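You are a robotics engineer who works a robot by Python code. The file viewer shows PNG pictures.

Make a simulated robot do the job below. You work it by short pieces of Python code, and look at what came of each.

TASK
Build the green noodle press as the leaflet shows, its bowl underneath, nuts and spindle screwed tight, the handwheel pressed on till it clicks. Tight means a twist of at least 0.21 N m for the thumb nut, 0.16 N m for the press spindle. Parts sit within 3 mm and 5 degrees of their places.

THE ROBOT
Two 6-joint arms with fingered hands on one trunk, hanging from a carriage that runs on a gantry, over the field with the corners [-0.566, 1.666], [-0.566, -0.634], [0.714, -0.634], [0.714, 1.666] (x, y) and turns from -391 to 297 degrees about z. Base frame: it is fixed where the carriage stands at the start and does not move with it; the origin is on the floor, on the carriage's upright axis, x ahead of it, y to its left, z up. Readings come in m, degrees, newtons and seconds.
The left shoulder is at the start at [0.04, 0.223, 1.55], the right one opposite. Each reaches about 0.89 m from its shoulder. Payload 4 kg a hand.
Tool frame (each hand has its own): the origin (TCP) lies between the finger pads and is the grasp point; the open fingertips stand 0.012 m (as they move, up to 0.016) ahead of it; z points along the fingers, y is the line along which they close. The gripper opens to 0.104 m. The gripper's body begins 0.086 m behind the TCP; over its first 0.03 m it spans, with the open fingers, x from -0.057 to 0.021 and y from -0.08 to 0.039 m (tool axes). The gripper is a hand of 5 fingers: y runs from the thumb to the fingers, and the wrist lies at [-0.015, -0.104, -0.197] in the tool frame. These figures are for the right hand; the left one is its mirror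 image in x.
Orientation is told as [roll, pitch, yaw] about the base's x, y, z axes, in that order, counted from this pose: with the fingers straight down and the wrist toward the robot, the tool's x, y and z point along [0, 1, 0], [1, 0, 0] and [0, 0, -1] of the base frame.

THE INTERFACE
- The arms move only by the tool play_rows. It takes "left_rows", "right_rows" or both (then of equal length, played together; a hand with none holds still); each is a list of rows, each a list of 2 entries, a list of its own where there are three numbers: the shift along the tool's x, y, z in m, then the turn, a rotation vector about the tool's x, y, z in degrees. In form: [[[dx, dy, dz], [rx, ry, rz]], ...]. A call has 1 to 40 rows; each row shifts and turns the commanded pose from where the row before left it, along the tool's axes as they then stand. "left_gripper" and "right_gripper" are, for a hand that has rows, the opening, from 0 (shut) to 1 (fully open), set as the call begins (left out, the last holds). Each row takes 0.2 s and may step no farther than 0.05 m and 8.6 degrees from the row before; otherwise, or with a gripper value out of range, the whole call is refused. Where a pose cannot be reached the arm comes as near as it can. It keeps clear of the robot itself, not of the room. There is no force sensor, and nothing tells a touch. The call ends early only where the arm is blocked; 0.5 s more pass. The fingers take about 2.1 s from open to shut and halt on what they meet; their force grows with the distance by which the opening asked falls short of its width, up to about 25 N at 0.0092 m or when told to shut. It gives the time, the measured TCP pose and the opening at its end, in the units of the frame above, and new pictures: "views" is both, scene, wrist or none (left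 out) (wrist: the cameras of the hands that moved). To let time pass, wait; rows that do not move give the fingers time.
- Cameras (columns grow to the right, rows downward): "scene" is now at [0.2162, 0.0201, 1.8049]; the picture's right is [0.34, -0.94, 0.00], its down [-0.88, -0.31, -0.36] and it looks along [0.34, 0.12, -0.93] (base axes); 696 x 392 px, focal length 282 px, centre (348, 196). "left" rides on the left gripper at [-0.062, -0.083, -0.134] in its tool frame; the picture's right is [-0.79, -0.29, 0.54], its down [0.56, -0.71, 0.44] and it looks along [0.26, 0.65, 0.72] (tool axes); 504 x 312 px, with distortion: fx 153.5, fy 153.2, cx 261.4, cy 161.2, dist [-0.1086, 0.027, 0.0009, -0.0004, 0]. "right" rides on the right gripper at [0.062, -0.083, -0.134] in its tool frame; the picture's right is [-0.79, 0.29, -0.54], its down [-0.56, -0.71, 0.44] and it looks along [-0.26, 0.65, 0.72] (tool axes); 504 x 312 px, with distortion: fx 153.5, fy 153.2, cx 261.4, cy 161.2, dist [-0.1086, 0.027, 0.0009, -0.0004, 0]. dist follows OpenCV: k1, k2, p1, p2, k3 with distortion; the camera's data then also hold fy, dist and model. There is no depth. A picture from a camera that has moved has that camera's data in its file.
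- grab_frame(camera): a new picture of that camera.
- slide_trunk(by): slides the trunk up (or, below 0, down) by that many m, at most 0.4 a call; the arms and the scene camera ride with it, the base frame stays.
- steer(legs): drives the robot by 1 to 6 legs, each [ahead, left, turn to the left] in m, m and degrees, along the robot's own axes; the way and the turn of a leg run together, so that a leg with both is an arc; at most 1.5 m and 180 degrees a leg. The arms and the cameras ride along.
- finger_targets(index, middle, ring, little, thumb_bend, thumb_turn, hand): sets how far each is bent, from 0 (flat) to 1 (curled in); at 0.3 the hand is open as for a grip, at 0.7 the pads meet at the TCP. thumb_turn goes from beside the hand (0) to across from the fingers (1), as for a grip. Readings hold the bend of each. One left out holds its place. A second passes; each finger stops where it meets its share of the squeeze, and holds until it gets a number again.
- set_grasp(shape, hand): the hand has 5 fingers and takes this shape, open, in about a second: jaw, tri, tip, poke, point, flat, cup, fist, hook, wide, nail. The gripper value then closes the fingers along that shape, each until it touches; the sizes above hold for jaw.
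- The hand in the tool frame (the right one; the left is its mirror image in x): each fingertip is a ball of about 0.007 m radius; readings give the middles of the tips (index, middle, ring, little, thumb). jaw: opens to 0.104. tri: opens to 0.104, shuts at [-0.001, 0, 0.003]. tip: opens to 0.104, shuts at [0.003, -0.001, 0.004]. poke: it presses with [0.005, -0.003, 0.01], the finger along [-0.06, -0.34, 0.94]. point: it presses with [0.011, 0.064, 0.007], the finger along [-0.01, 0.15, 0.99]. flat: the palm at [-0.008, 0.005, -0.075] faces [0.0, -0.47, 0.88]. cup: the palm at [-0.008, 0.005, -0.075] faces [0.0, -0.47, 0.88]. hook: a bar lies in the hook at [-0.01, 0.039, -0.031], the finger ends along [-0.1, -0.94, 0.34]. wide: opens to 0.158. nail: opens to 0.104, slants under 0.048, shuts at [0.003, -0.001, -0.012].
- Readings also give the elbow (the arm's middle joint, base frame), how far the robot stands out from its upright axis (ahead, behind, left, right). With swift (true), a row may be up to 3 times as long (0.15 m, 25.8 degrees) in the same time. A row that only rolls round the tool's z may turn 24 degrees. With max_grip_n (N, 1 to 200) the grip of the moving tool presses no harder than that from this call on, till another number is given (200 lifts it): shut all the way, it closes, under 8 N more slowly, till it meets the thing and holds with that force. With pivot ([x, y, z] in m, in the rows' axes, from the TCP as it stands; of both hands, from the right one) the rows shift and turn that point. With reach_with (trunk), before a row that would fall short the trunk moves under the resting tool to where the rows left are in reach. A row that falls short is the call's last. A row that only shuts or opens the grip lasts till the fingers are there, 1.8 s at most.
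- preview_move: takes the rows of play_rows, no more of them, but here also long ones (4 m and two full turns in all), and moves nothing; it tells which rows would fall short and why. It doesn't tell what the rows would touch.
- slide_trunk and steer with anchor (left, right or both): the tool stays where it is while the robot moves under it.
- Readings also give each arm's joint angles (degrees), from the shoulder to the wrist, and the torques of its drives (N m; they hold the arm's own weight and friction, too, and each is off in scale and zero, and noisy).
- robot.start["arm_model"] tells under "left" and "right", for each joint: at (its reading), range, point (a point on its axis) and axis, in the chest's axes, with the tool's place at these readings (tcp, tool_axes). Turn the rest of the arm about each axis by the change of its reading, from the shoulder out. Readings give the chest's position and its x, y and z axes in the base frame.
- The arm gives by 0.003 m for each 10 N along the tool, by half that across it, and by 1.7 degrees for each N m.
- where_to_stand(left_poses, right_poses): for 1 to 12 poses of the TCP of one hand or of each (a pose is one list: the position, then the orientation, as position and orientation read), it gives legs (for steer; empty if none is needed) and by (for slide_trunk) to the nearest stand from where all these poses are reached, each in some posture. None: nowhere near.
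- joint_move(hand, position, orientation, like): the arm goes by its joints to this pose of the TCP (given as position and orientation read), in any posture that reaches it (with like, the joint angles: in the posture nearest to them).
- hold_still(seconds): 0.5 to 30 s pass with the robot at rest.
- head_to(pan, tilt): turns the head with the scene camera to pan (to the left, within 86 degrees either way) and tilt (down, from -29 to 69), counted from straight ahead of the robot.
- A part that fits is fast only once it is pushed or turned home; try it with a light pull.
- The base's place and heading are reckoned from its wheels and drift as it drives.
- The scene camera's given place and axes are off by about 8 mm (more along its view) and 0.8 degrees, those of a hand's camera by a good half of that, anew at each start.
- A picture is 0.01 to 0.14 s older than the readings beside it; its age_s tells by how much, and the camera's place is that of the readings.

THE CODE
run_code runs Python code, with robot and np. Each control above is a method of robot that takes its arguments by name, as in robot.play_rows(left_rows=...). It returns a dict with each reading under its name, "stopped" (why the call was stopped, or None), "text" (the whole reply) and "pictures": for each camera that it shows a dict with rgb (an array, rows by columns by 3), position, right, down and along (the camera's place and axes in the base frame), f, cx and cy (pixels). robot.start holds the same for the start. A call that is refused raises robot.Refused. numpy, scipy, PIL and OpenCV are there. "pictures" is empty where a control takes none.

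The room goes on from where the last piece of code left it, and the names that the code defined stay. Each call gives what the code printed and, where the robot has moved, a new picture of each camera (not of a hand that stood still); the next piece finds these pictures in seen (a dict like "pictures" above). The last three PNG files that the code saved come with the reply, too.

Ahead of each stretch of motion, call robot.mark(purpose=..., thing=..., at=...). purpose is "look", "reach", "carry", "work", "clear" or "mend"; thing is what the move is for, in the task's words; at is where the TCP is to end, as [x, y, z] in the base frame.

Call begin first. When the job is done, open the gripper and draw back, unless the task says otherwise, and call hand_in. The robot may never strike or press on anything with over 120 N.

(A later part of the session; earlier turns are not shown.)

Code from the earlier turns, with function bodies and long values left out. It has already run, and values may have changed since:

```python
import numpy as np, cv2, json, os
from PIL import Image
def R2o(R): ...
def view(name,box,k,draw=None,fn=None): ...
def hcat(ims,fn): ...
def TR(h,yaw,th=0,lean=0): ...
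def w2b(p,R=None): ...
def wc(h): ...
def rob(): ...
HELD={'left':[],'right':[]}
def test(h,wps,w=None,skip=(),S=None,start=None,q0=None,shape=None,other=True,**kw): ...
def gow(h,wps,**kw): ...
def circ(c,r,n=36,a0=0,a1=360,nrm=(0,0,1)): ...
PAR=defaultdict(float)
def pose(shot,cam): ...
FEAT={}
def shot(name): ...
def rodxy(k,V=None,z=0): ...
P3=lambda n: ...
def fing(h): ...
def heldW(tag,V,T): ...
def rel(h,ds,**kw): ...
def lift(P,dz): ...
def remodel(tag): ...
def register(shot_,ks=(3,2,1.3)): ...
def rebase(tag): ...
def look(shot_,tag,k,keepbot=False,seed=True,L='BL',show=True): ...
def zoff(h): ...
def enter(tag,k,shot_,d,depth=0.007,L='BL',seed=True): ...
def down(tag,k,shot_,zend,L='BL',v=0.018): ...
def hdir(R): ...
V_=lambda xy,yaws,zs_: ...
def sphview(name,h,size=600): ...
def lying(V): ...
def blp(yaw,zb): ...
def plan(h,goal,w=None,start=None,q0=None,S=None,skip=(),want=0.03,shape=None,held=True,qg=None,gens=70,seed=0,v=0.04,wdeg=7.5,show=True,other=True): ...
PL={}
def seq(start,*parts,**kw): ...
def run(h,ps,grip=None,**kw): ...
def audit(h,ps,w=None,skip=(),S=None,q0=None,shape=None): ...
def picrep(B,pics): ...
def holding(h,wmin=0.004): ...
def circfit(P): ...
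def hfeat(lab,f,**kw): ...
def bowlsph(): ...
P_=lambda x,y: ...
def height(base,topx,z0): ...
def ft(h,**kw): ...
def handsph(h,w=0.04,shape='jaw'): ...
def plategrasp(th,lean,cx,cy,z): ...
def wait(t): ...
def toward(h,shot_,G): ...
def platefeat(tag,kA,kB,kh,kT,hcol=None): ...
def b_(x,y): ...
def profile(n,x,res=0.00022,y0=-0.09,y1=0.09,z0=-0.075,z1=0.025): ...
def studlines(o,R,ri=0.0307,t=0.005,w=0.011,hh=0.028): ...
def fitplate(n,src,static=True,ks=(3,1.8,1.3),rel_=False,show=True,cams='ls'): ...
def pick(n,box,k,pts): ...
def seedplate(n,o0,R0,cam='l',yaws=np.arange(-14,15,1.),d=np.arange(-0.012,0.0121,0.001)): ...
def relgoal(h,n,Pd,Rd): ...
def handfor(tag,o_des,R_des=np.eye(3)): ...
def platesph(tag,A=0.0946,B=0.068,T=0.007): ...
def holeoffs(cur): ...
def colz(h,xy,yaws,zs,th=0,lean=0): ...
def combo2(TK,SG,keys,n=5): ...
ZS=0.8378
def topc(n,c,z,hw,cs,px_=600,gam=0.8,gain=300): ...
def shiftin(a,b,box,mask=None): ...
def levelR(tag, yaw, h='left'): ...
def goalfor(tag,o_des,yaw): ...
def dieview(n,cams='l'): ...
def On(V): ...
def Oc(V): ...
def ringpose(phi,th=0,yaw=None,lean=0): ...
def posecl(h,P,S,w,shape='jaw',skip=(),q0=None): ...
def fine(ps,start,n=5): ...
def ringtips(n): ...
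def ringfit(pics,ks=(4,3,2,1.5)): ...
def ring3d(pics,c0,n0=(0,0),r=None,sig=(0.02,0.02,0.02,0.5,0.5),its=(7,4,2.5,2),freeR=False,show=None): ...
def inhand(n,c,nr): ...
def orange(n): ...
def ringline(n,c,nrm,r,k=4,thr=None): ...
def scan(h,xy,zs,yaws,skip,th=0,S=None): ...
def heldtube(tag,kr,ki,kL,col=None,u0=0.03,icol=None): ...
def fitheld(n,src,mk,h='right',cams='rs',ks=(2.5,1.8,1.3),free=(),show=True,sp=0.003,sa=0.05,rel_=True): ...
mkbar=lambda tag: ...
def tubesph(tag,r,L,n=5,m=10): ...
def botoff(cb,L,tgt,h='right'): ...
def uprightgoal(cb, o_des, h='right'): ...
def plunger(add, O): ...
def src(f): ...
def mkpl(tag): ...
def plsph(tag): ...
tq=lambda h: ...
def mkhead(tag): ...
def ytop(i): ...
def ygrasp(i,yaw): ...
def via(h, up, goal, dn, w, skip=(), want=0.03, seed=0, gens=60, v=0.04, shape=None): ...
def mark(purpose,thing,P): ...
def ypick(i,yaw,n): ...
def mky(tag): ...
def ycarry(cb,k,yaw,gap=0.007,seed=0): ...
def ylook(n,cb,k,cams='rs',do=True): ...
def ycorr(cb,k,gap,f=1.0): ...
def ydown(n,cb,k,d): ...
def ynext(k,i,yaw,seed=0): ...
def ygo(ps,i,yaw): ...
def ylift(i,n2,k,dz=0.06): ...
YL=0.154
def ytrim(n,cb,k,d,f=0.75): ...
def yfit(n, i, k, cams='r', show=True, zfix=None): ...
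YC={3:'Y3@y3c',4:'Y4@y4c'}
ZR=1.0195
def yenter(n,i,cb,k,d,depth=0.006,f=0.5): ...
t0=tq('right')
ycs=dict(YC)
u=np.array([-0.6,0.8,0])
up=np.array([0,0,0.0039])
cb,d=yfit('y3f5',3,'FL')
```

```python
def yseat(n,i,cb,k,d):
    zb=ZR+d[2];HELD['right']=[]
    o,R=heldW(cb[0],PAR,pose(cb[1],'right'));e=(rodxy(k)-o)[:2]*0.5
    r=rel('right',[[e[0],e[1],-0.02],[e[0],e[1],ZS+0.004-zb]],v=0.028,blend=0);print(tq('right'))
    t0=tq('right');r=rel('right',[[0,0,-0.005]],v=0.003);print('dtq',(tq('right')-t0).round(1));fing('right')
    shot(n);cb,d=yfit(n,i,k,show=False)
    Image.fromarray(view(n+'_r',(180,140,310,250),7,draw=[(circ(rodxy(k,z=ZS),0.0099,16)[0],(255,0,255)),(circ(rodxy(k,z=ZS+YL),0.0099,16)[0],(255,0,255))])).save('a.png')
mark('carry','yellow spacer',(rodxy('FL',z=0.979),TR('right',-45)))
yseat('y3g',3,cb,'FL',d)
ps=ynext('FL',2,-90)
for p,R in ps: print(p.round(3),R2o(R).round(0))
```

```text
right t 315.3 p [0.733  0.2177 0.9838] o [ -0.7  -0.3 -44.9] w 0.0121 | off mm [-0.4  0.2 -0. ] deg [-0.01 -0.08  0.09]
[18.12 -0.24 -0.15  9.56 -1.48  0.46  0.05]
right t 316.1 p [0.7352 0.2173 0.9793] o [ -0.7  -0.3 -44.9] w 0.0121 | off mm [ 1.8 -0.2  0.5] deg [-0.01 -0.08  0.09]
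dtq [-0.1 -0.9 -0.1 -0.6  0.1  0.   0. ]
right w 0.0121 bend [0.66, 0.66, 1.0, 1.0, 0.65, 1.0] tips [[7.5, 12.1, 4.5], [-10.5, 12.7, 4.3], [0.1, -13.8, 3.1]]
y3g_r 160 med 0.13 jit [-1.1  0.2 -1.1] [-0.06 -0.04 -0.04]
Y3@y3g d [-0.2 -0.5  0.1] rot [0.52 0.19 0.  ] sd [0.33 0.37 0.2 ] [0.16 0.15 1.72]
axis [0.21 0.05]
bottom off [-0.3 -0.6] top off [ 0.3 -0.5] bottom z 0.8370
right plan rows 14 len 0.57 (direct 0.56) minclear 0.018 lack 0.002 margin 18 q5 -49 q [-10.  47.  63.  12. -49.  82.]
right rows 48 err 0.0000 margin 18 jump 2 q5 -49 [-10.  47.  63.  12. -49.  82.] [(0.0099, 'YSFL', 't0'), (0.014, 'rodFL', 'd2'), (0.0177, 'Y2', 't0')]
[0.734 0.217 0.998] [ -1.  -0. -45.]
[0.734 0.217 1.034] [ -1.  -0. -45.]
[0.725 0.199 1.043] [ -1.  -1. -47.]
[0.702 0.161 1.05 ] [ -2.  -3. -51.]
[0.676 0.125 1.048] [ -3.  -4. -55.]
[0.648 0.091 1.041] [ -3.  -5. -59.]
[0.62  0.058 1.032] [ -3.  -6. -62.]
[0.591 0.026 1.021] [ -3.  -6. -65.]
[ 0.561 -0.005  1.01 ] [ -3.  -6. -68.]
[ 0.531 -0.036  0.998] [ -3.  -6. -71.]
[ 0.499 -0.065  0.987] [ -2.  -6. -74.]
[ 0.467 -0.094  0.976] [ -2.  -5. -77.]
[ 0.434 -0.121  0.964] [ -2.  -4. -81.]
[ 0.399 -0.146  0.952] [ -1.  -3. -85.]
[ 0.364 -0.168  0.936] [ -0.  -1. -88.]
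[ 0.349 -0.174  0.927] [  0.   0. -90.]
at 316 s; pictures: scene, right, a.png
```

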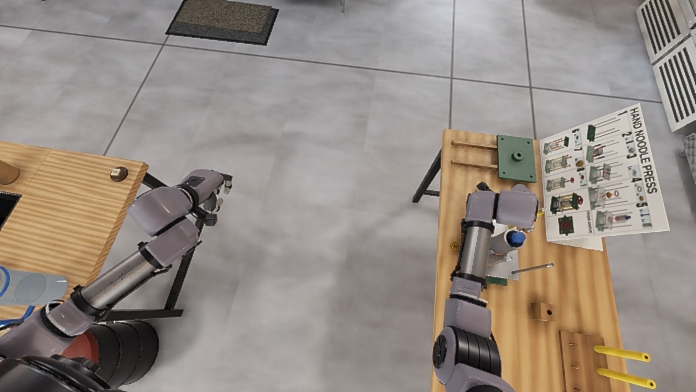

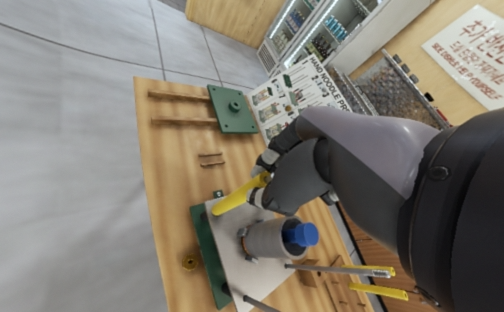

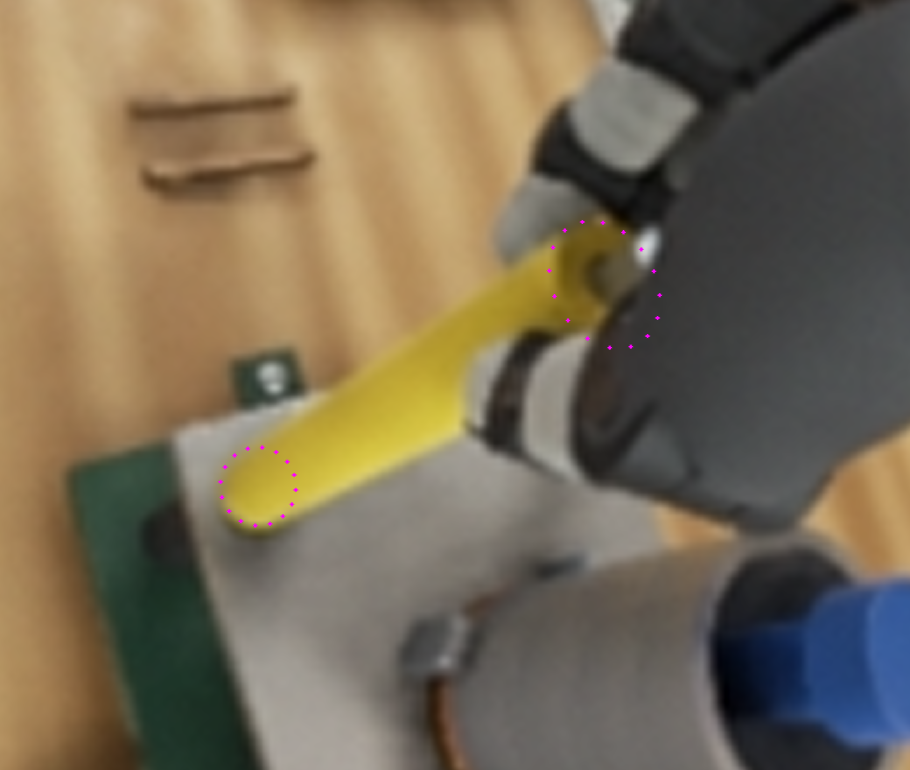

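```python
n=ygo(ps,2,-90)
n2,t=ypick(2,-90,n)
assert abs(t[0]+0.001)<0.0025 and abs(t[1])<0.003
cb=ylift(2,n2,'BR');YC[2]=cb[0]
cb,_=yfit('y2c',2,'BR')
ps=ycarry(cb,'BR',-30)
for p,R in ps: print(p.round(3),R2o(R).round(0))
```

```text
right t 317.7 p [0.7353 0.2171 0.9795] o [ -0.7  -0.3 -44.9] w 0.0397 | off mm [ 1.9 -0.4  0.7] deg [-0.01 -0.08  0.09]
right t 321.4 p [ 0.3499 -0.1738  0.9267] o [  0.2   0.  -89.9] w 0.0401 | off mm [ 1.  -0.4 -0.7] deg [ 0.   -0.2   0.09]
y2a_r 46 med 0.09 jit [-1.  -0.4 -0.3] [0.   0.11 0.  ]
y2a_s 164 med 0.13 jit [-0.2  0.2 -0.2] [ 0.02  0.01 -0.02]
top in tool [-1.  -0.3 21.2]
right t 322.6 p [ 0.3498 -0.1708  0.8931] o [  0.1  -0.1 -89.9] w 0.0401 | off mm [ 0.8  1.6 -1.1] deg [-0.08 -0.22  0.17]
y2b_r 40 med 0.10 jit [-0.3  0.1 -0. ] [ 0.01  0.06 -0.01]
top in tool [ -1.    2.9 -12. ]
right t 324.1 p [ 0.3498 -0.171   0.8932] o [  0.1  -0.1 -89.9] w 0.0133 | off mm [ 0.8  1.4 -1. ] deg [-0.08 -0.22  0.17]
right w 0.0133 bend [0.67, 0.66, 0.98, 0.99, 0.64, 1.0] tips [[6.7, 12.0, 3.8], [-10.4, 11.8, 4.4], [0.6, -14.9, 2.8]]
right t 325.4 p [ 0.3488 -0.1716  0.9537] o [  0.1  -0.1 -89.9] w 0.0121 | off mm [-0.2  0.8 -0.5] deg [-0.08 -0.22  0.17]
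right w 0.0121 bend [0.66, 0.66, 1.0, 1.0, 0.64, 1.0] tips [[6.7, 12.0, 3.8], [-10.4, 11.8, 4.4], [0.6, -14.9, 2.8]]
y2c_r 77 med 0.15 jit [-0.4  0.8  0.2] [ 0.03 -0.01 -0.15]
origin [ 0.3468 -0.1713  0.967 ] axis [ 0.06 -0.35]
Y2@y2c d [-0.9  3.1 -0. ] rot [0.38 0.13 0.  ] sd [0.35 0.63 0.8 ] [0.2  0.12 2.86]
y2c_r 78 med 0.16 jit [-0.4  0.8  0.2] [ 0.03 -0.01 -0.15]
Y2@y2c d [-0.8  1.1  0. ] rot [ 0.02 -0.02 -0.  ] sd [0.19 0.29 0.19] [0.14 0.11 1.72]
axis [ 0.04 -0.37]
bottom off [-237.  -285.4] top off [-236.9 -286.4] bottom z 0.8130
right plan rows 12 len 0.45 (direct 0.44) minclear 0.028 lack 0.001 margin 20 q5 -53 q [  8.  36. 123.  20. -94.  34.]
right rows 42 err 0.0000 margin 20 jump 3 q5 -54 [  6.  34. 122.  18. -91.  33.] [(0.0078, 'rodBR', 'held'), (0.0299, 'Y1', 'held'), (0.0705, 'rack', 'held')]
[ 0.361 -0.159  0.964] [ -2.   0. -88.]
[ 0.386 -0.133  0.983] [ -4.   1. -84.]
[ 0.411 -0.108  1.004] [ -6.   2. -79.]
[ 0.435 -0.083  1.026] [ -6.   2. -74.]
[ 0.457 -0.058  1.049] [ -7.   3. -69.]
[ 0.479 -0.032  1.073] [ -7.   3. -64.]
[ 0.499 -0.007  1.098] [ -6.   3. -58.]
[0.518 0.018 1.124] [ -6.   2. -52.]
[0.537 0.044 1.15 ] [ -5.   1. -45.]
[0.555 0.072 1.173] [ -4.  -0. -39.]
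[0.576 0.103 1.189] [ -1.  -1. -32.]
[0.585 0.117 1.188] [  0.  -0. -30.]
[0.585 0.117 1.176] [  0.  -0. -30.]
[0.585 0.117 1.168] [  0.  -0. -30.]
at 325 s; pictures: scene, right, a.png
```

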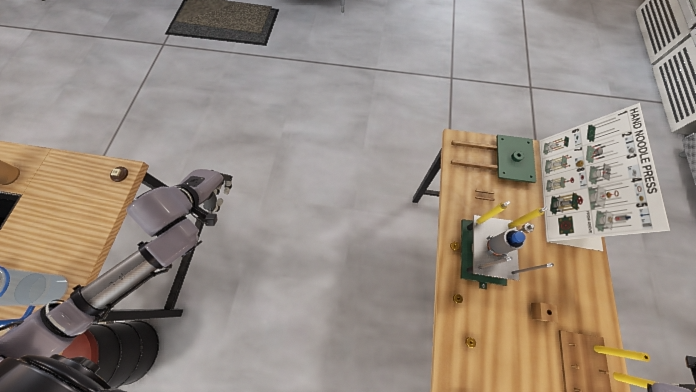

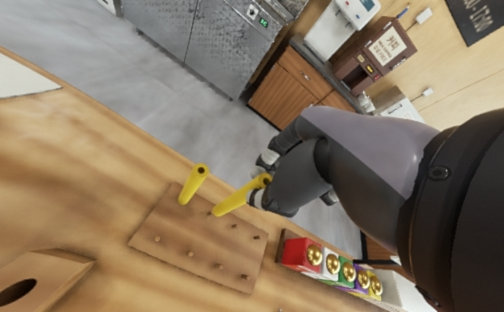

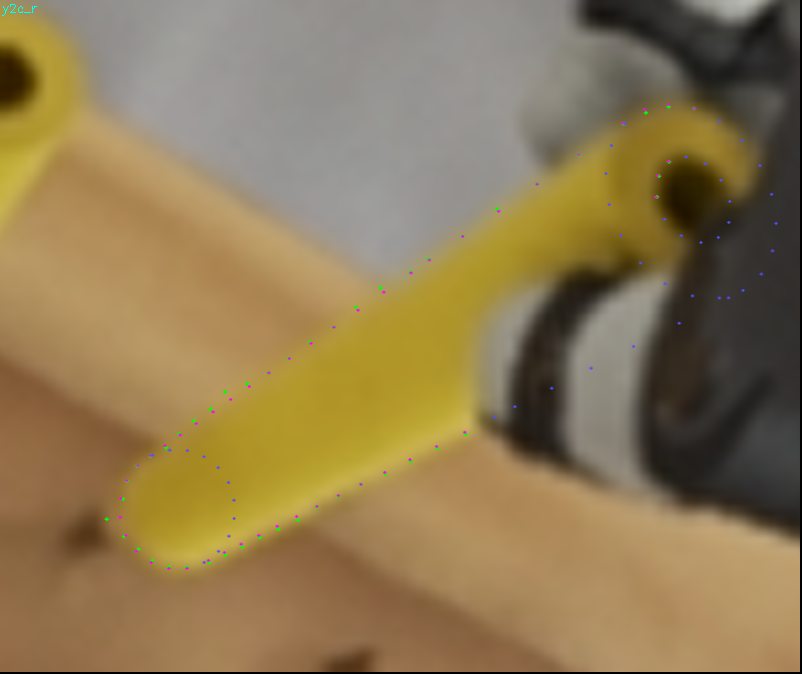

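```python
r=run('right',ps);fing('right')
shot('y2d');cb,d=yfit('y2d',2,'BR',cams='rs')
```

```text
right t 328.6 p [0.5859 0.1177 1.1681] o [  0.   -0.5 -30. ] w 0.0124 | off mm [ 1.2  0.4 -0.4] deg [-0.15  0.04 -0.01]
right w 0.0124 bend [0.66, 0.66, 1.0, 1.0, 0.64, 1.0] tips [[6.7, 12.0, 3.8], [-10.4, 11.8, 4.4], [0.6, -14.9, 2.8]]
y2d_r 206 med 0.17 jit [-1.   0.6  0.9] [ 0.05  0.12 -0.02]
y2d_s 172 med 0.15 jit [-0.2 -0.  -0.4] [ 0.02  0.01 -0.  ]
Y2@y2d d [-0.7  0.8  0. ] rot [ 0.23 -0.87 -0.  ] sd [0.36 0.55 0.2 ] [0.23 0.16 1.72]
axis [-0.06 -0.82]
bottom off [0.1 2.1] top off [-0.  -0.2] bottom z 1.0278
at 329 s; pictures: scene, right, a.png
```

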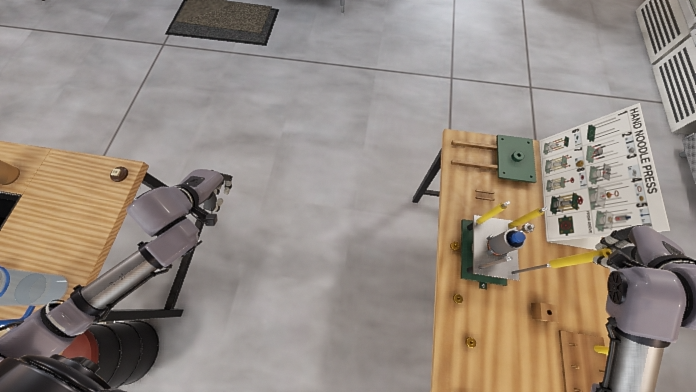

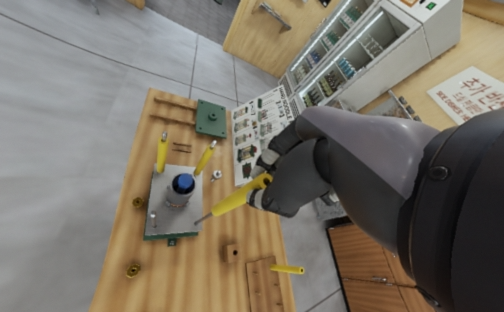

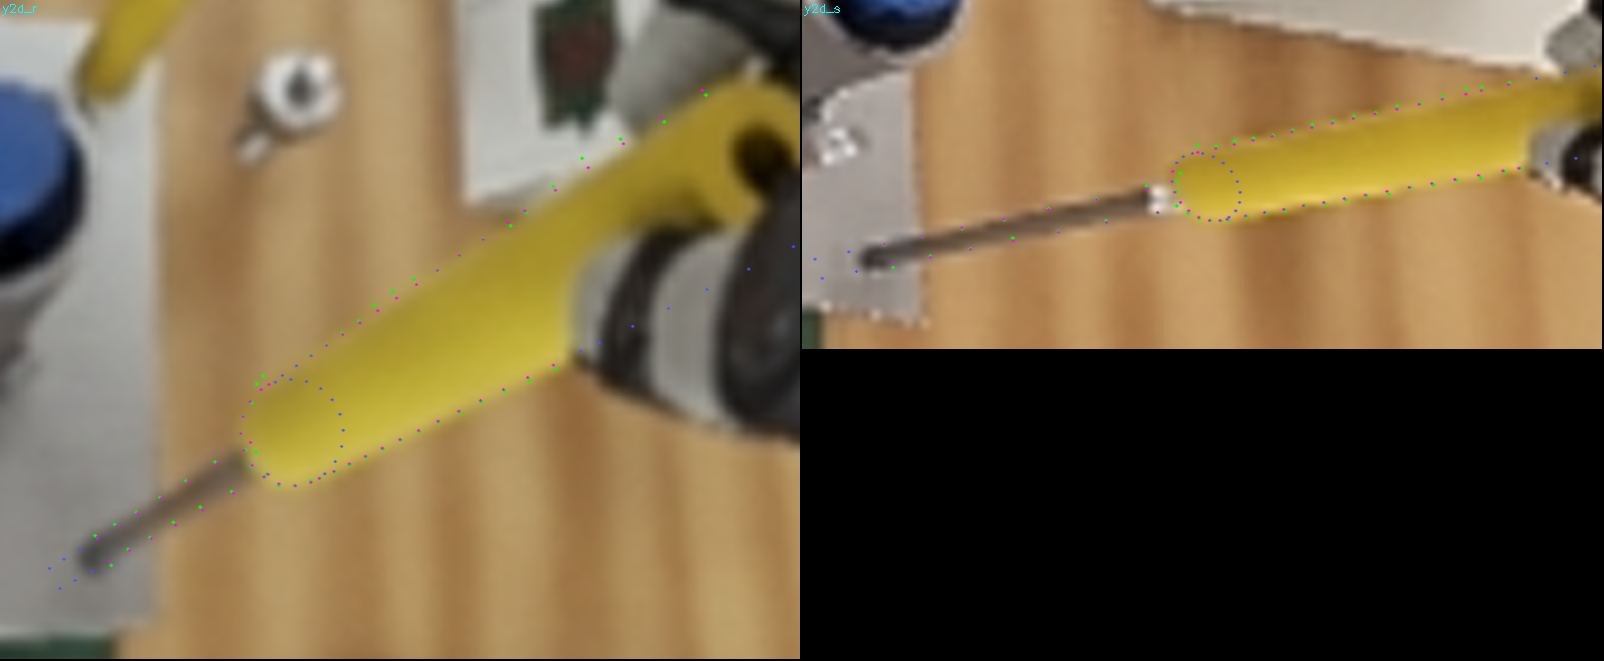

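```python
BIAS=np.array([-0.0002,-0.0004,0])
def ytrim(n,i,cb,k,d,gap=0.003,f=0.9,cams='rs'):
    e=d-BIAS;rel('right',[[-e[0]*f,-e[1]*f,-max(0,d[2]-gap)]],v=0.004)
    shot(n);return yfit(n,i,k,cams=cams)
cb,d=ytrim('y2e',2,cb,'BR',d);print(tq('right'))
```

```text
right t 329.3 p [0.586  0.1143 1.1632] o [  0.1  -0.3 -30.1] w 0.0124 | off mm [ 1.6 -0.8  0.1] deg [ 0.04  0.17 -0.11]
y2e_r 207 med 0.14 jit [-0.9  0.4  0.5] [ 0.03  0.07 -0.02]
y2e_s 171 med 0.14 jit [-0.2  0.  -0.4] [ 0.02  0.   -0.01]
Y2@y2e d [-0.6  0.8  0. ] rot [0.06 0.15 0.  ] sd [0.21 0.3  0.19] [0.13 0.11 1.72]
axis [ 0.15 -0.79]
bottom off [ 0.  -1.1] top off [ 0.4 -3.2] bottom z 1.0221
[11.56 12.5  -0.17  7.26 -1.16  0.58  0.06]
at 329 s; pictures: scene, right, a.png
```

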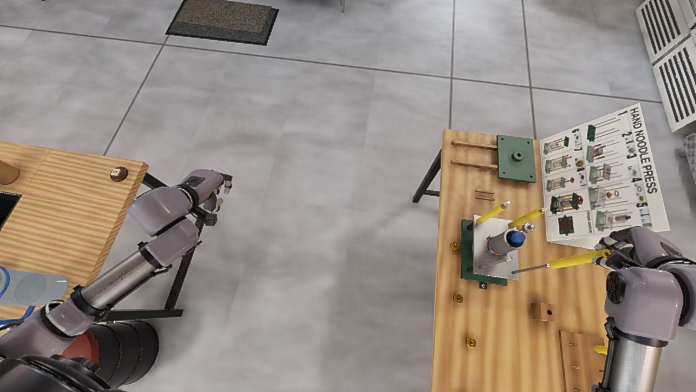

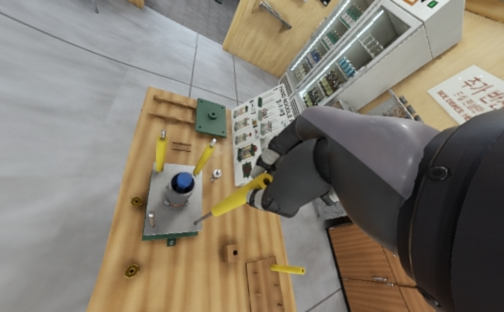

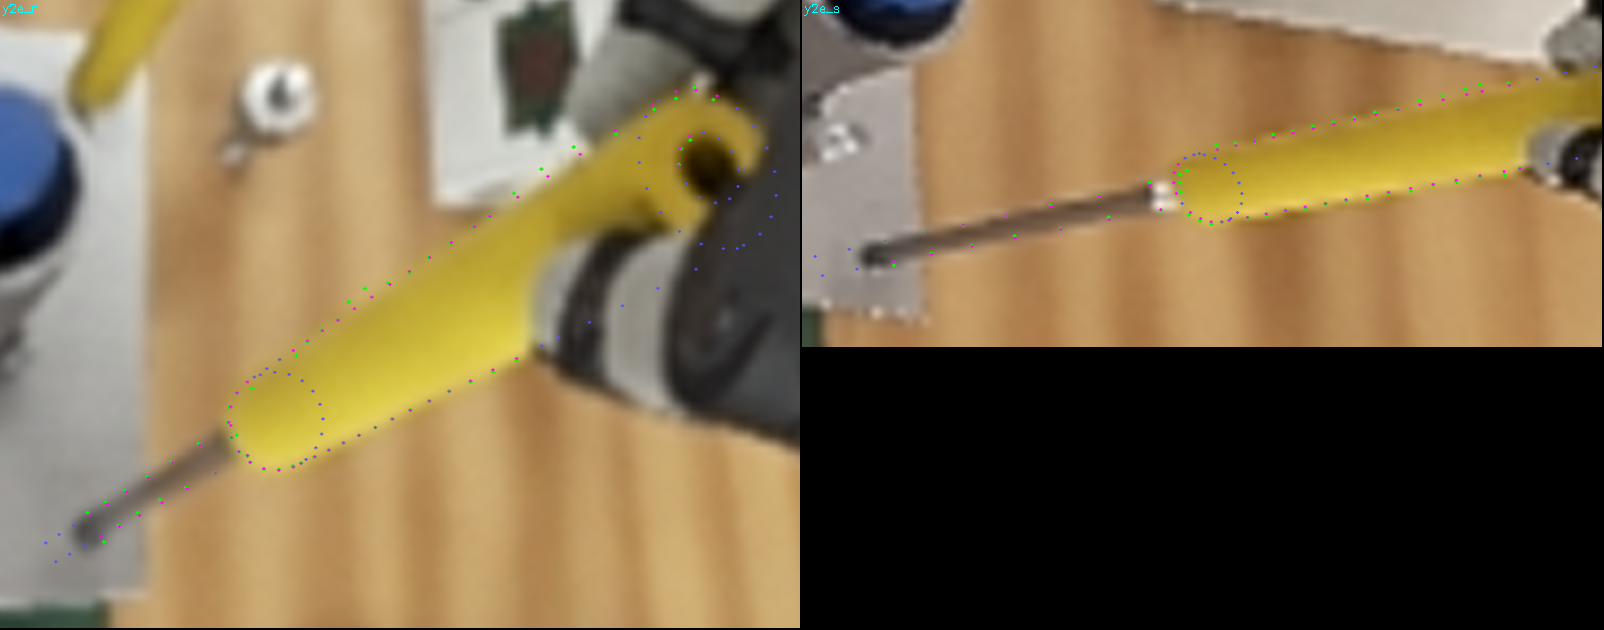

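```python
def yin(n,i,cb,k,d,zto,f=0.7,cams='rs'):
    e=d-BIAS;t0=tq('right');z0=pose(cb[1],'right')[0][2];dz=zto-ZR-d[2]
    rel('right',[[-e[0]*f,-e[1]*f,-0.001],[-e[0]*f,-e[1]*f,dz]],v=0.0035,blend=0);dt=tq('right')-t0
    shot(n);cb2,d2=yfit(n,i,k,cams=cams);sh=pose(n,'right')[0][2]-z0-dz;print('short mm %.1f'%(sh*1000),'dtq',dt.round(1))
    return cb2,d2,(sh<0.002 and dt[3]>-1.2)
cb,d,ok=yin('y2f',2,cb,'BR',d,1.0135);print(ok)
if ok: cb,d,ok=yin('y2f2',2,cb,'BR',d,0.999);print(ok)
```

```text
right t 330.4 p [0.5854 0.1164 1.1549] o [  0.1  -0.3 -30. ] w 0.0124 | off mm [1.2 0.8 0.4] deg [ 0.04  0.17 -0.01]
y2f_r 212 med 0.15 jit [-1.  1.  0.] [-0.07  0.09 -0.03]
y2f_s 175 med 0.15 jit [-0.1 -0.2 -0.2] [ 0.01  0.01 -0.  ]
Y2@y2f d [-0.7  1.2 -0.1] rot [-0.12 -0.08  0.  ] sd [0.21 0.27 0.19] [0.12 0.1  1.72]
axis [-0.06 -0.67]
bottom off [0.2 1.1] top off [ 0.  -0.7] bottom z 1.0132
short mm -0.2 dtq [ 0.1 -1.1  0.1  0.2 -0.2 -0.  -0. ]
True
right t 331.9 p [0.5844 0.1136 1.14  ] o [  0.1  -0.3 -30.1] w 0.0124 | off mm [ 0.4 -0.9 -0.3] deg [ 0.04  0.17 -0.11]
y2f2_r 212 med 0.13 jit [-0.6  0.8  0.5] [-0.05  0.06  0.  ]
y2f2_s 170 med 0.13 jit [-0.2 -0.1 -0.3] [ 0.01  0.01 -0.  ]
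Y2@y2f2 d [-0.7  1.1 -0. ] rot [ 0.09 -0.21 -0.  ] sd [0.18 0.24 0.19] [0.11 0.1  1.72]
axis [-0.09 -0.95]
bottom off [-0.  -0.2] top off [-0.3 -2.8] bottom z 0.9985
short mm -0.5 dtq [ 0.7 -0.3  0.   0.1  0.  -0.1 -0. ]
True
at 332 s; pictures: scene, right, a.png
```

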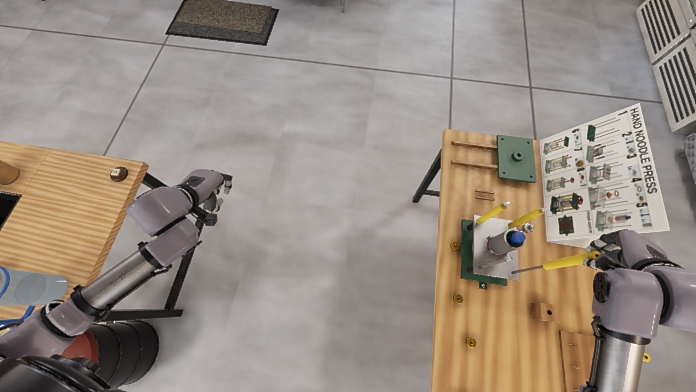

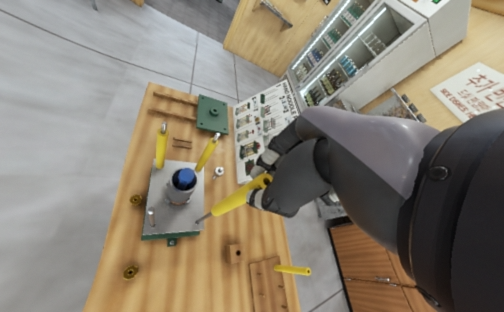

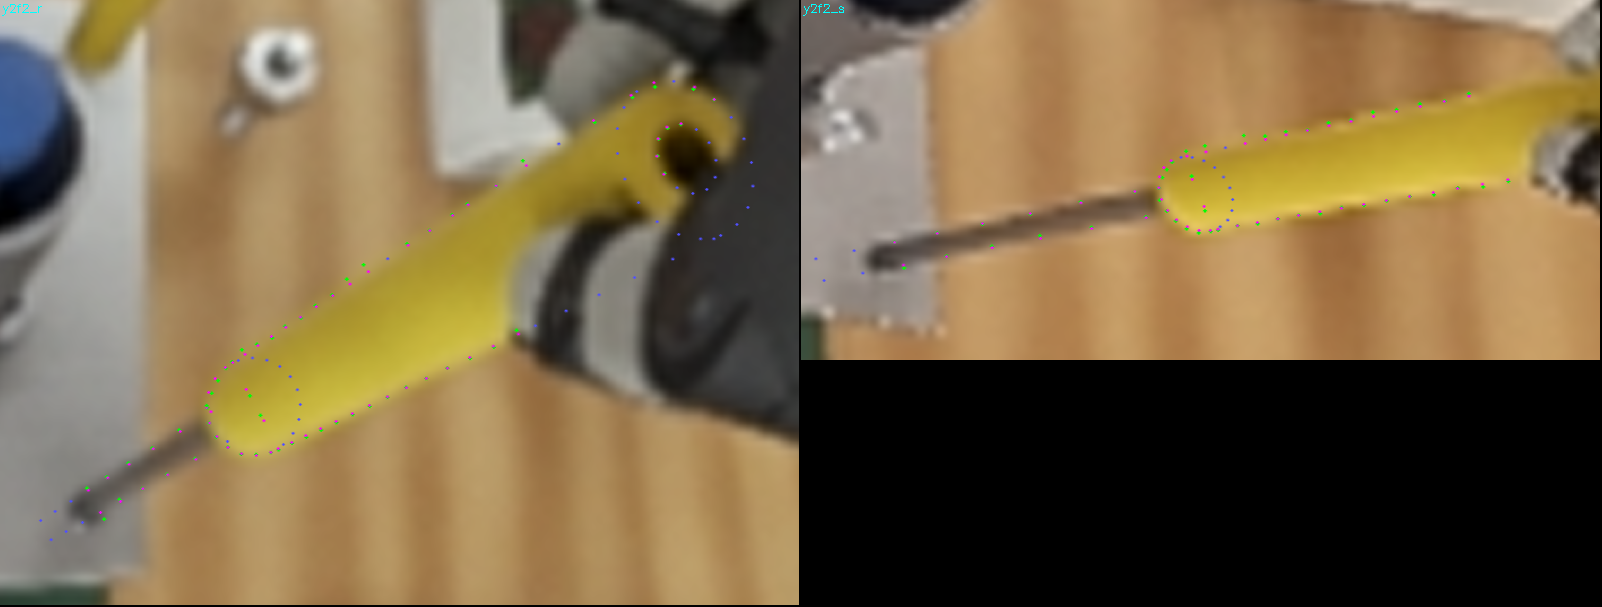

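```python
HELD['right']=[]
test('right',[lift(wc('right'),ZS-ZR-d[2])],w=0.04,skip=('rodBR',))
yseat('y2g',2,cb,'BR',d)
ps=ynext('BR',1,-75)
for p,R in ps: print(p.round(3),R2o(R).round(0))
```

```text
right rows 6 err 0.0000 margin 26 jump 5 q5 -61 other 0.541 [ -1.  21.  98.   6. -61.  25.] [(0.0464, 'barrel', 't0'), (0.0515, 'plunger', 't0'), (0.0709, 'rodFR', 'thb')]
right t 333.8 p [0.5843 0.1163 0.9834] o [  0.1  -0.4 -29.9] w 0.0128 | off mm [ 0.2  0.4 -0.2] deg [-0.01  0.08  0.09]
[ 9.65 10.79 -0.21  8.76 -1.9   0.49  0.  ]
right t 334.7 p [0.5855 0.1172 0.9792] o [  0.   -0.4 -29.9] w 0.0134 | off mm [1.4 1.3 0.6] deg [-0.1   0.13  0.09]
dtq [ 0.2 -1.6 -0.1 -1.4  0.5 -0.1 -0.1]
right w 0.0134 bend [0.68, 0.67, 1.0, 1.0, 0.64, 1.0] tips [[5.2, 11.7, 2.8], [-10.3, 11.9, 2.9], [0.0, -15.1, 2.3]]
y2g_r 159 med 0.15 jit [-0.7  0.4  1. ] [-0.06 -0.02 -0.11]
Y2@y2g d [-0.5  0.5  0. ] rot [-0.12  1.06 -0.  ] sd [0.29 0.35 0.19] [0.16 0.15 1.72]
axis [0.28 0.12]
bottom off [-0.2 -0.8] top off [ 0.6 -0.5] bottom z 0.8389
right plan rows 10 len 0.36 (direct 0.35) minclear 0.018 lack 0.005 margin 38 q5 -42 q [ -1.  44.  57.  14. -42.  62.]
right rows 36 err 0.0000 margin 38 jump 3 q5 -42 [ -1.  44.  57.  14. -42.  62.] [(0.0105, 'YSBR', 't4'), (0.0151, 'rodBR', 'd2'), (0.0175, 'Y1', 't0')]
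[0.584 0.115 0.998] [  0.  -0. -30.]
[0.584 0.115 1.034] [  0.  -0. -30.]
[0.576 0.099 1.025] [ -0.   0. -33.]
[0.558 0.066 1.01 ] [ -1.   1. -39.]
[0.539 0.032 0.999] [ -2.   2. -45.]
[ 0.518 -0.002  0.991] [ -2.   1. -50.]
[ 0.498 -0.037  0.986] [ -3.   1. -55.]
[ 0.478 -0.072  0.983] [ -3.   0. -60.]
[ 0.459 -0.107  0.975] [ -3.  -0. -63.]
[ 0.441 -0.138  0.957] [ -2.  -0. -67.]
[ 0.419 -0.165  0.936] [ -0.  -0. -73.]
[ 0.409 -0.174  0.927] [  0.   0. -75.]
at 335 s; pictures: scene, right, a.png
```

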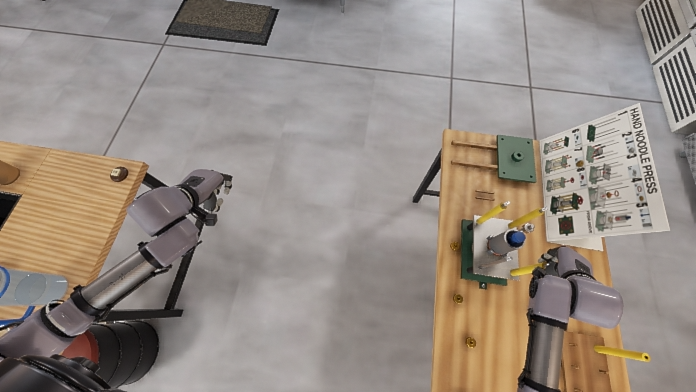

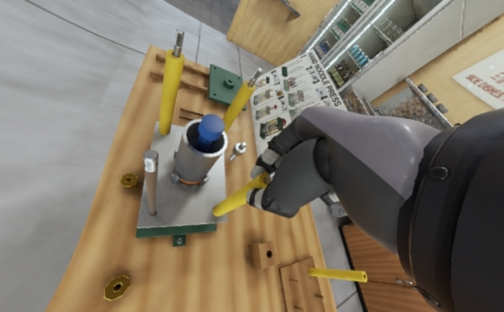

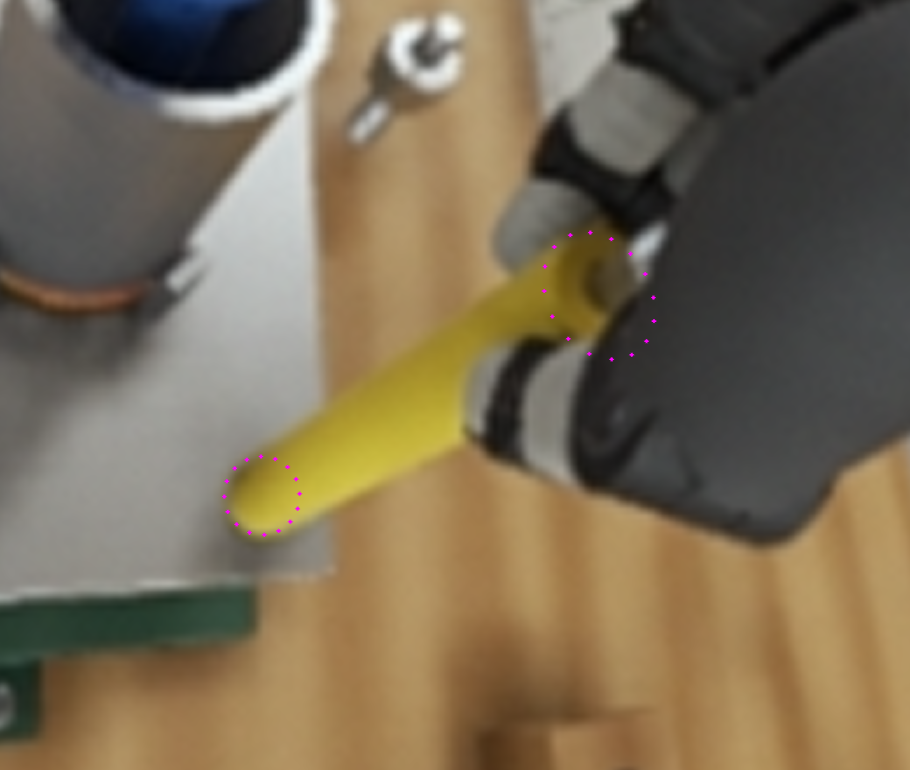

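```python
n=ygo(ps,1,-75)
n2,t=ypick(1,-75,n)
assert abs(t[0]+0.001)<0.0025 and abs(t[1])<0.0035
cb=ylift(1,n2,'FR');YC[1]=cb[0]
cb,_=yfit('y1c',1,'FR')
for yw in (-45,-30,-15,0): print(yw,[posecl('right',goalfor(cb[0],rodxy('FR',z=z_),yw),rob(),0.04,'tri',skip=('rodFR',)) for z_ in (1.2,0.99)])
```

```text
right t 336.2 p [0.585  0.1163 0.9767] o [  0.2  -0.4 -30.2] w 0.0407 | off mm [ 0.9  0.4 -1.9] deg [ 0.08  0.03 -0.21]
right t 339.1 p [ 0.4095 -0.1735  0.9258] o [  0.3   0.1 -75.1] w 0.0411 | off mm [ 1.  -0.3 -1.6] deg [ 0.17 -0.26 -0.11]
y1a_r 32 med 0.21 jit [-1.2  0.6  0.5] [ 0.03 -0.01 -0.1 ]
y1a_s 128 med 0.12 jit [-0.2  0.1 -0.2] [ 0.01  0.02 -0.01]
top in tool [-0.7  0.8 21.7]
right t 340.3 p [ 0.4111 -0.1735  0.893 ] o [ -0.4  -0.4 -75. ] w 0.0411 | off mm [ 2.2 -0.5 -0.6] deg [-0.27  0.08 -0.16]
y1b_r 21 med 0.15 jit [-1.3  1.4  0.4] [ 0.03 -0.04 -0.13]
top in tool [ -1.6   1.2 -11.4]
right t 341.6 p [ 0.4108 -0.1733  0.8925] o [ -0.3  -0.3 -74.9] w 0.0189 | off mm [ 1.9 -0.3 -1.1] deg [-0.14  0.01 -0.05]
right w 0.0189 bend [0.66, 0.66, 0.96, 0.97, 0.63, 1.0] tips [[6.6, 13.8, 2.5], [-9.8, 13.3, 4.1], [0.3, -14.0, 1.3]]
right t 342.9 p [ 0.4098 -0.1714  0.9536] o [ -0.3  -0.5 -75. ] w 0.0157 | off mm [ 0.9  1.6 -0. ] deg [-0.34 -0.04 -0.15]
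right w 0.0157 bend [0.66, 0.66, 1.0, 1.0, 0.64, 1.0] tips [[6.8, 13.2, 2.8], [-10.4, 12.6, 3.4], [1.2, -13.3, 2.2]]
y1c_r 60 med 0.17 jit [-0.1  0.4 -0.4] [-0.01  0.01  0.01]
origin [ 0.4086 -0.1731  0.9667] axis [ 0.73 -1.86]
Y1@y1c d [0.4 0.1 1.9] rot [1.93 0.79 0.  ] sd [0.19 0.69 0.77] [0.21 0.1  2.86]
y1c_r 60 med 0.20 jit [-0.1  0.4 -0.4] [-0.01  0.01  0.01]
Y1@y1c d [-0.2 -1.1  0.2] rot [ 0.3  -0.02  0.  ] sd [0.14 0.31 0.19] [0.14 0.08 1.72]
axis [ 0.71 -2.15]
bottom off [-177.4 -383.7] top off [-175.5 -389.5] bottom z 0.8110
-45 [(array([  14.,   -4.,  125.,  -26., -103.,   20.]), 0.0, 12, [(0.1753, 'rodBR', 't1'), (0.1973, 'YSBR', 't1')]), (array([ -3.,  -2., 101., -26., -65.,  37.]), 0.0, 21, [(0.0277, 'plunger', 'd0'), (0.0366, 'barrel', 't0')])]
-30 [(array([  11.,    4.,  130.,   -9., -103.,   15.]), 0.0, 12, [(0.1773, 'rodBR', 't1'), (0.1988, 'rodFL', 't0')]), (array([ -5.,   2., 105., -12., -62.,  22.]), 0.0, 25, [(0.0282, 'plunger', 'd1'), (0.0367, 'barrel', 't1')])]
-15 [(array([   8.,   15.,  133.,   10., -101.,   13.]), 0.0, 11, [(0.18, 'rodBR', 't1'), (0.1985, 'rodFL', 't0')]), (array([ -6.,   8., 107.,   3., -61.,   8.]), 0.0, 31, [(0.0284, 'plunger', 'd1'), (0.035, 'YSBR', 'f3')])]
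0 [(array([  6.,  29., 133.,  30., -93.,  12.]), 0.0, 11, [(0.1832, 'rodBR', 't1'), (0.1991, 'rodFL', 't1')]), (array([ -6.,  15., 108.,  19., -61.,  -7.]), 0.0, 36, [(0.0333, 'plunger', 'd1'), (0.0377, 'YSBR', 'f3')])]
at 343 s; pictures: scene, right, a.png
```

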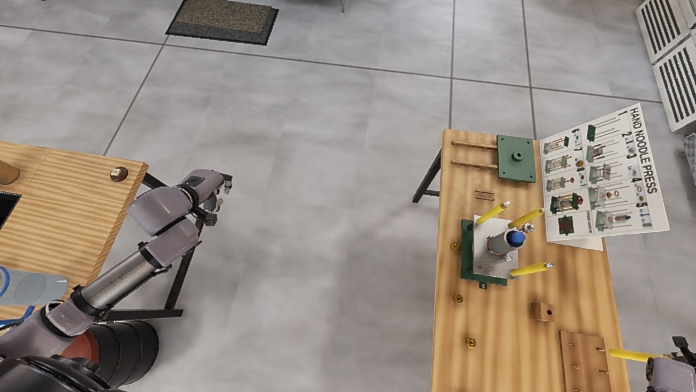

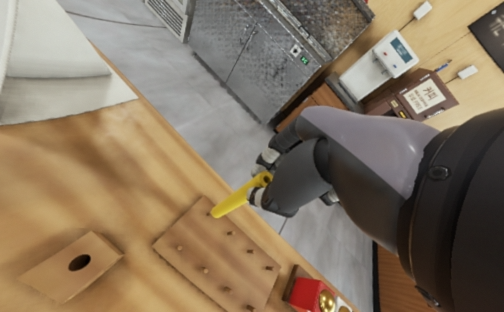

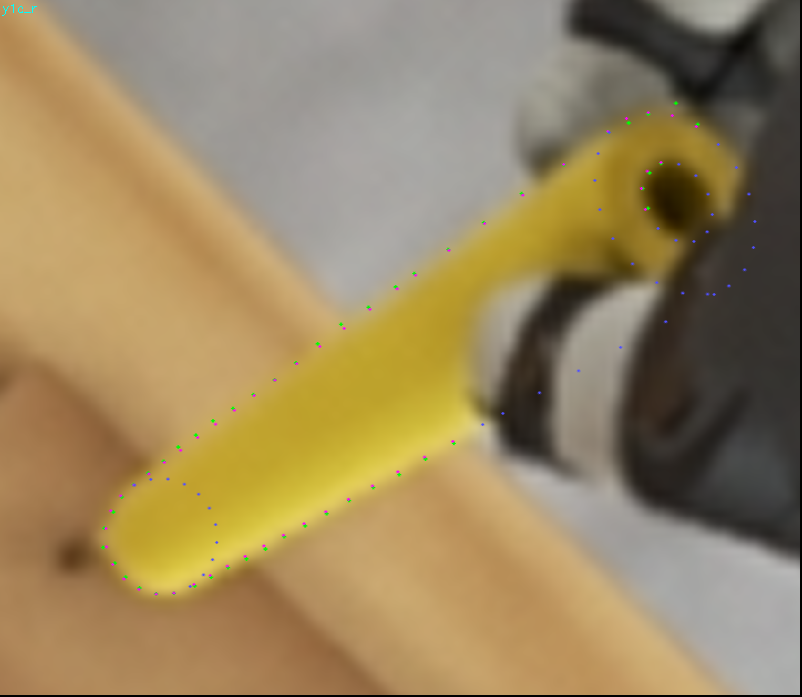

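```python
ps=ycarry(cb,'FR',-30)
assert PL['right']['lack']<0.012 and PL['right']['margin']>8
r=run('right',ps);fing('right')
shot('y1d');cb,d=yfit('y1d',1,'FR',cams='rs')
```

```text
right plan rows 13 len 0.49 (direct 0.49) minclear 0.023 lack 0.007 margin 12 q5 -46 q [  11.    4.  130.   -9. -103.   15.]
right rows 45 err 0.0000 margin 12 jump 3 q5 -48 [  9.   4. 128.  -9. -99.  15.] [(0.0078, 'rodFR', 'held'), (0.0313, 'rodBR', 'held'), (0.0314, 'YSBR', 'held')]
right t 346.4 p [0.5854 0.2168 1.1676] o [ -0.3  -2.6 -30.3] w 0.016 | off mm [ 2.7 -1.4 -1.3] deg [-0.07  0.16 -0.32]
right w 0.016 bend [0.66, 0.67, 1.0, 1.0, 0.64, 1.0] tips [[6.8, 13.2, 2.8], [-10.4, 12.6, 3.4], [1.3, -11.4, 1.4]]
y1d_r 150 med 0.16 jit [-0.4  0.8  0.6] [-0.07  0.06 -0.03]
y1d_s 124 med 0.15 jit [-0.1 -0.1 -0.3] [0.01 0.01 0.  ]
Y1@y1d d [-0.2 -1.5  0.1] rot [ 0.22 -1.23  0.  ] sd [0.15 0.3  0.19] [0.14 0.09 1.72]
axis [-0.51 -0.89]
bottom off [3.5 1.5] top off [ 2.1 -0.9] bottom z 1.0262
at 346 s; pictures: scene, right, a.png
```

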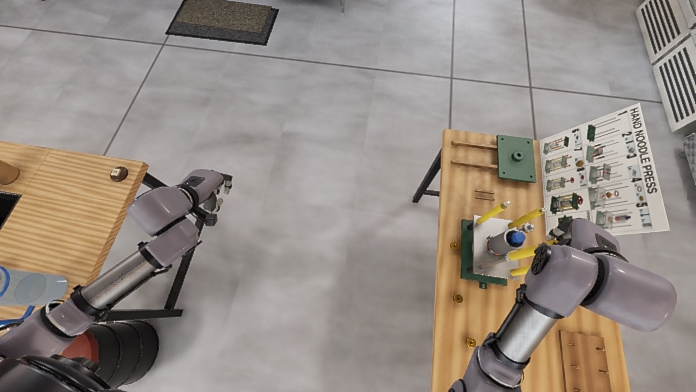

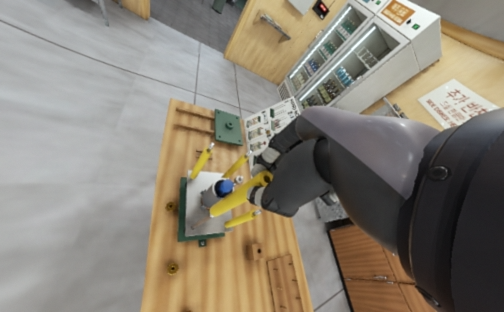

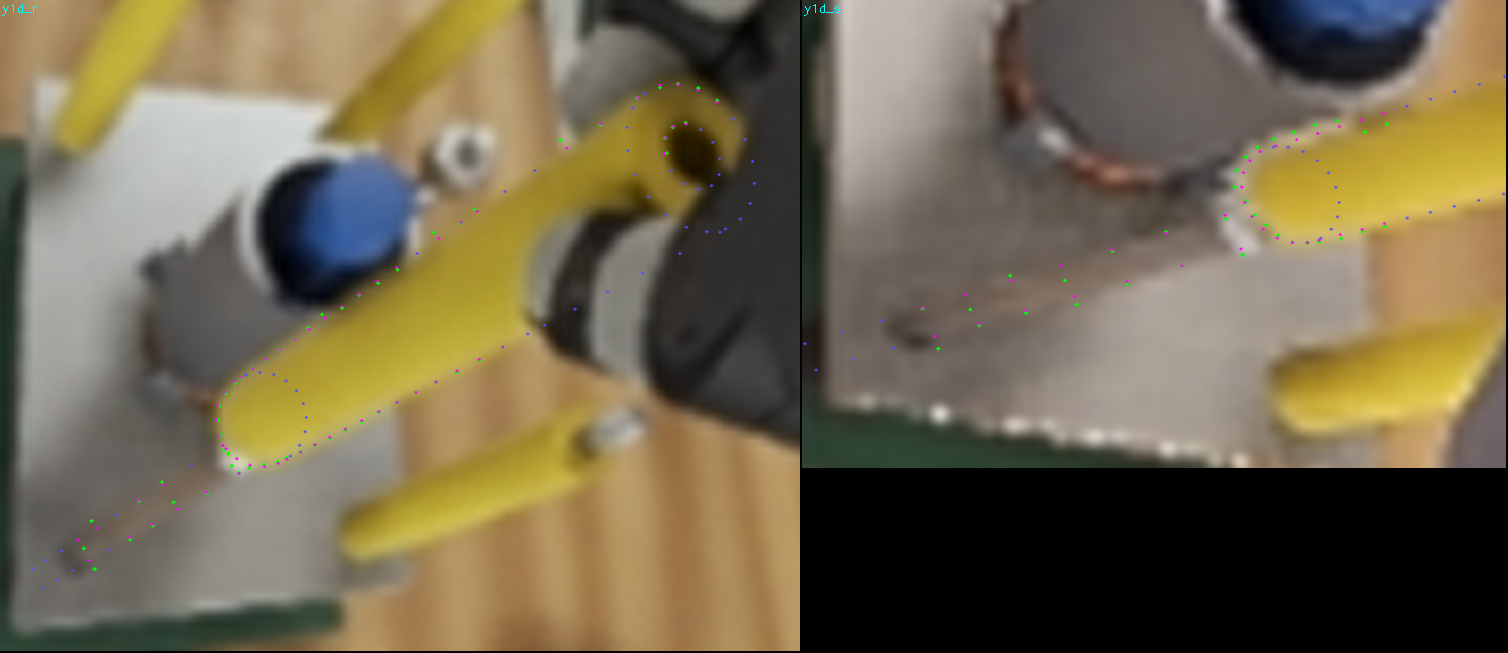

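```python
g=uprightgoal(cb,rodxy('FR',z=ZR+0.0035+YL)+BIAS+[0.0005,0,0]);gow('right',[g],v=0.004,w=2)
shot('y1e');cb,d=yfit('y1e',1,'FR',cams='rs');print(tq('right'));fing('right')
```

```text
right t 347.0 p [0.5844 0.2184 1.1657] o [ -1.1  -2.8 -30.2] w 0.016 | off mm [ 3.6 -0.  -0.1] deg [ 0.03 -0.12 -0.26]
y1e_r 151 med 0.15 jit [-0.6  0.9  0.4] [-0.09  0.08 -0.09]
y1e_s 112 med 0.14 jit [-0.3 -0.1 -0.1] [0.01 0.01 0.  ]
Y1@y1e d [ 0.1 -1.6  0.1] rot [ 0.06  0.02 -0.  ] sd [0.15 0.31 0.19] [0.14 0.08 1.72]
axis [-0.15 -0.05]
bottom off [1.9 0.4] top off [1.5 0.3] bottom z 1.0236
[11.79  1.83 -0.09  7.79 -1.03  0.68  0.  ]
right w 0.016 bend [0.66, 0.67, 1.0, 1.0, 0.64, 1.0] tips [[6.8, 13.2, 2.8], [-10.4, 12.6, 3.4], [1.3, -11.4, 1.4]]
at 347 s; pictures: scene, a.png
```

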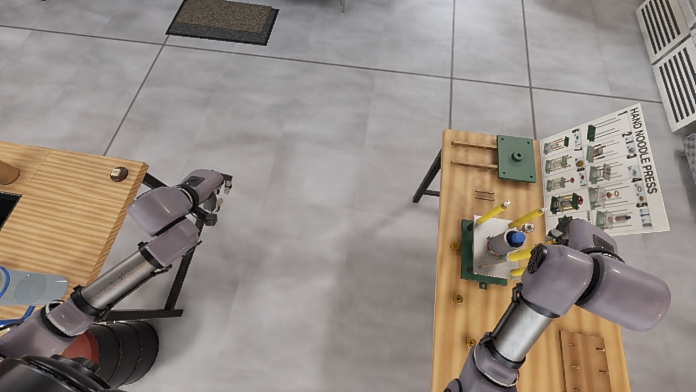

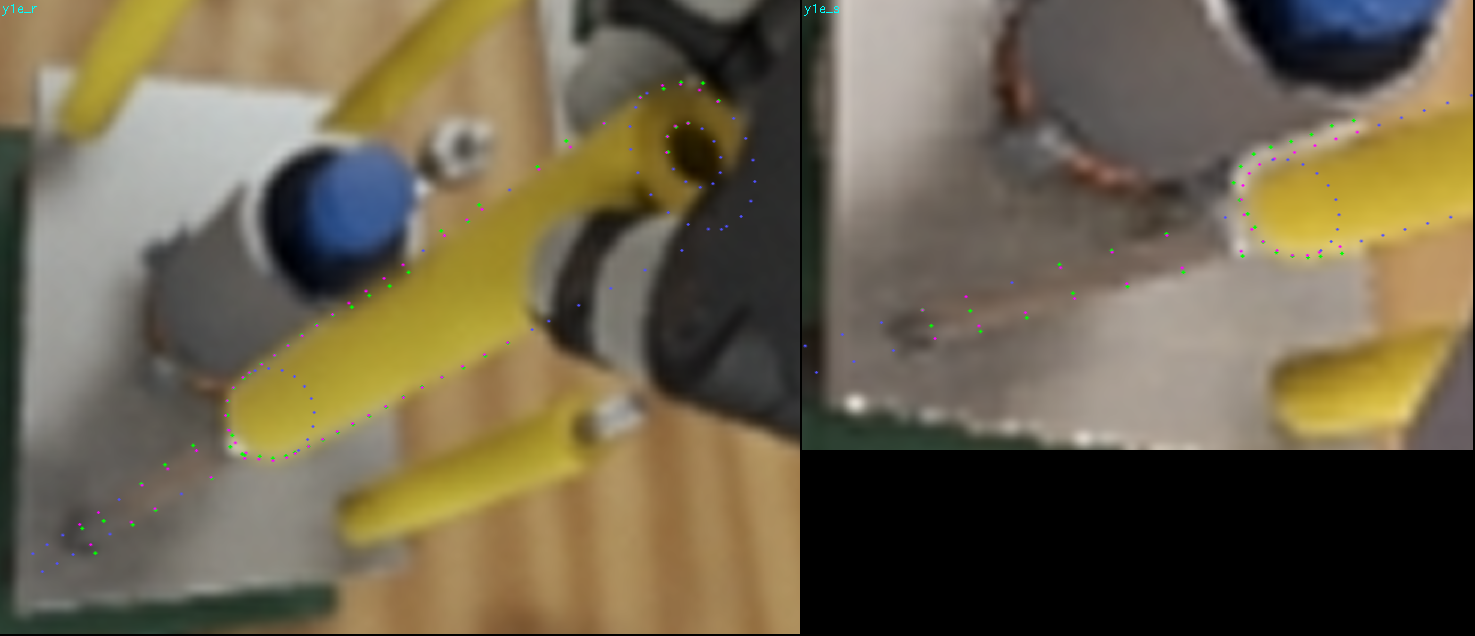

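```python
cb,d=ytrim('y1e2',1,cb,'FR',d,gap=0.0028,f=0.85);print(tq('right'))
```

```text
right t 347.7 p [0.5818 0.2183 1.1643] o [ -1.1  -2.8 -30.2] w 0.016 | off mm [ 2.8  0.5 -0.1] deg [ 0.03 -0.12 -0.26]
y1e2_r 152 med 0.14 jit [-0.9  0.6 -0. ] [-0.16  0.05 -0.03]
y1e2_s 111 med 0.12 jit [-0.2 -0.5 -0.1] [0.01 0.02 0.01]
Y1@y1e2 d [ 0.2 -1.5  0.1] rot [-0.08 -0.06 -0.  ] sd [0.16 0.36 0.19] [0.15 0.08 1.72]
axis [-0.3  -0.03]
bottom off [-0.8  0.3] top off [-1.6  0.2] bottom z 1.0225
[11.3   3.13  0.01  8.04 -0.93  0.69  0.03]
at 348 s; pictures: scene, a.png
```

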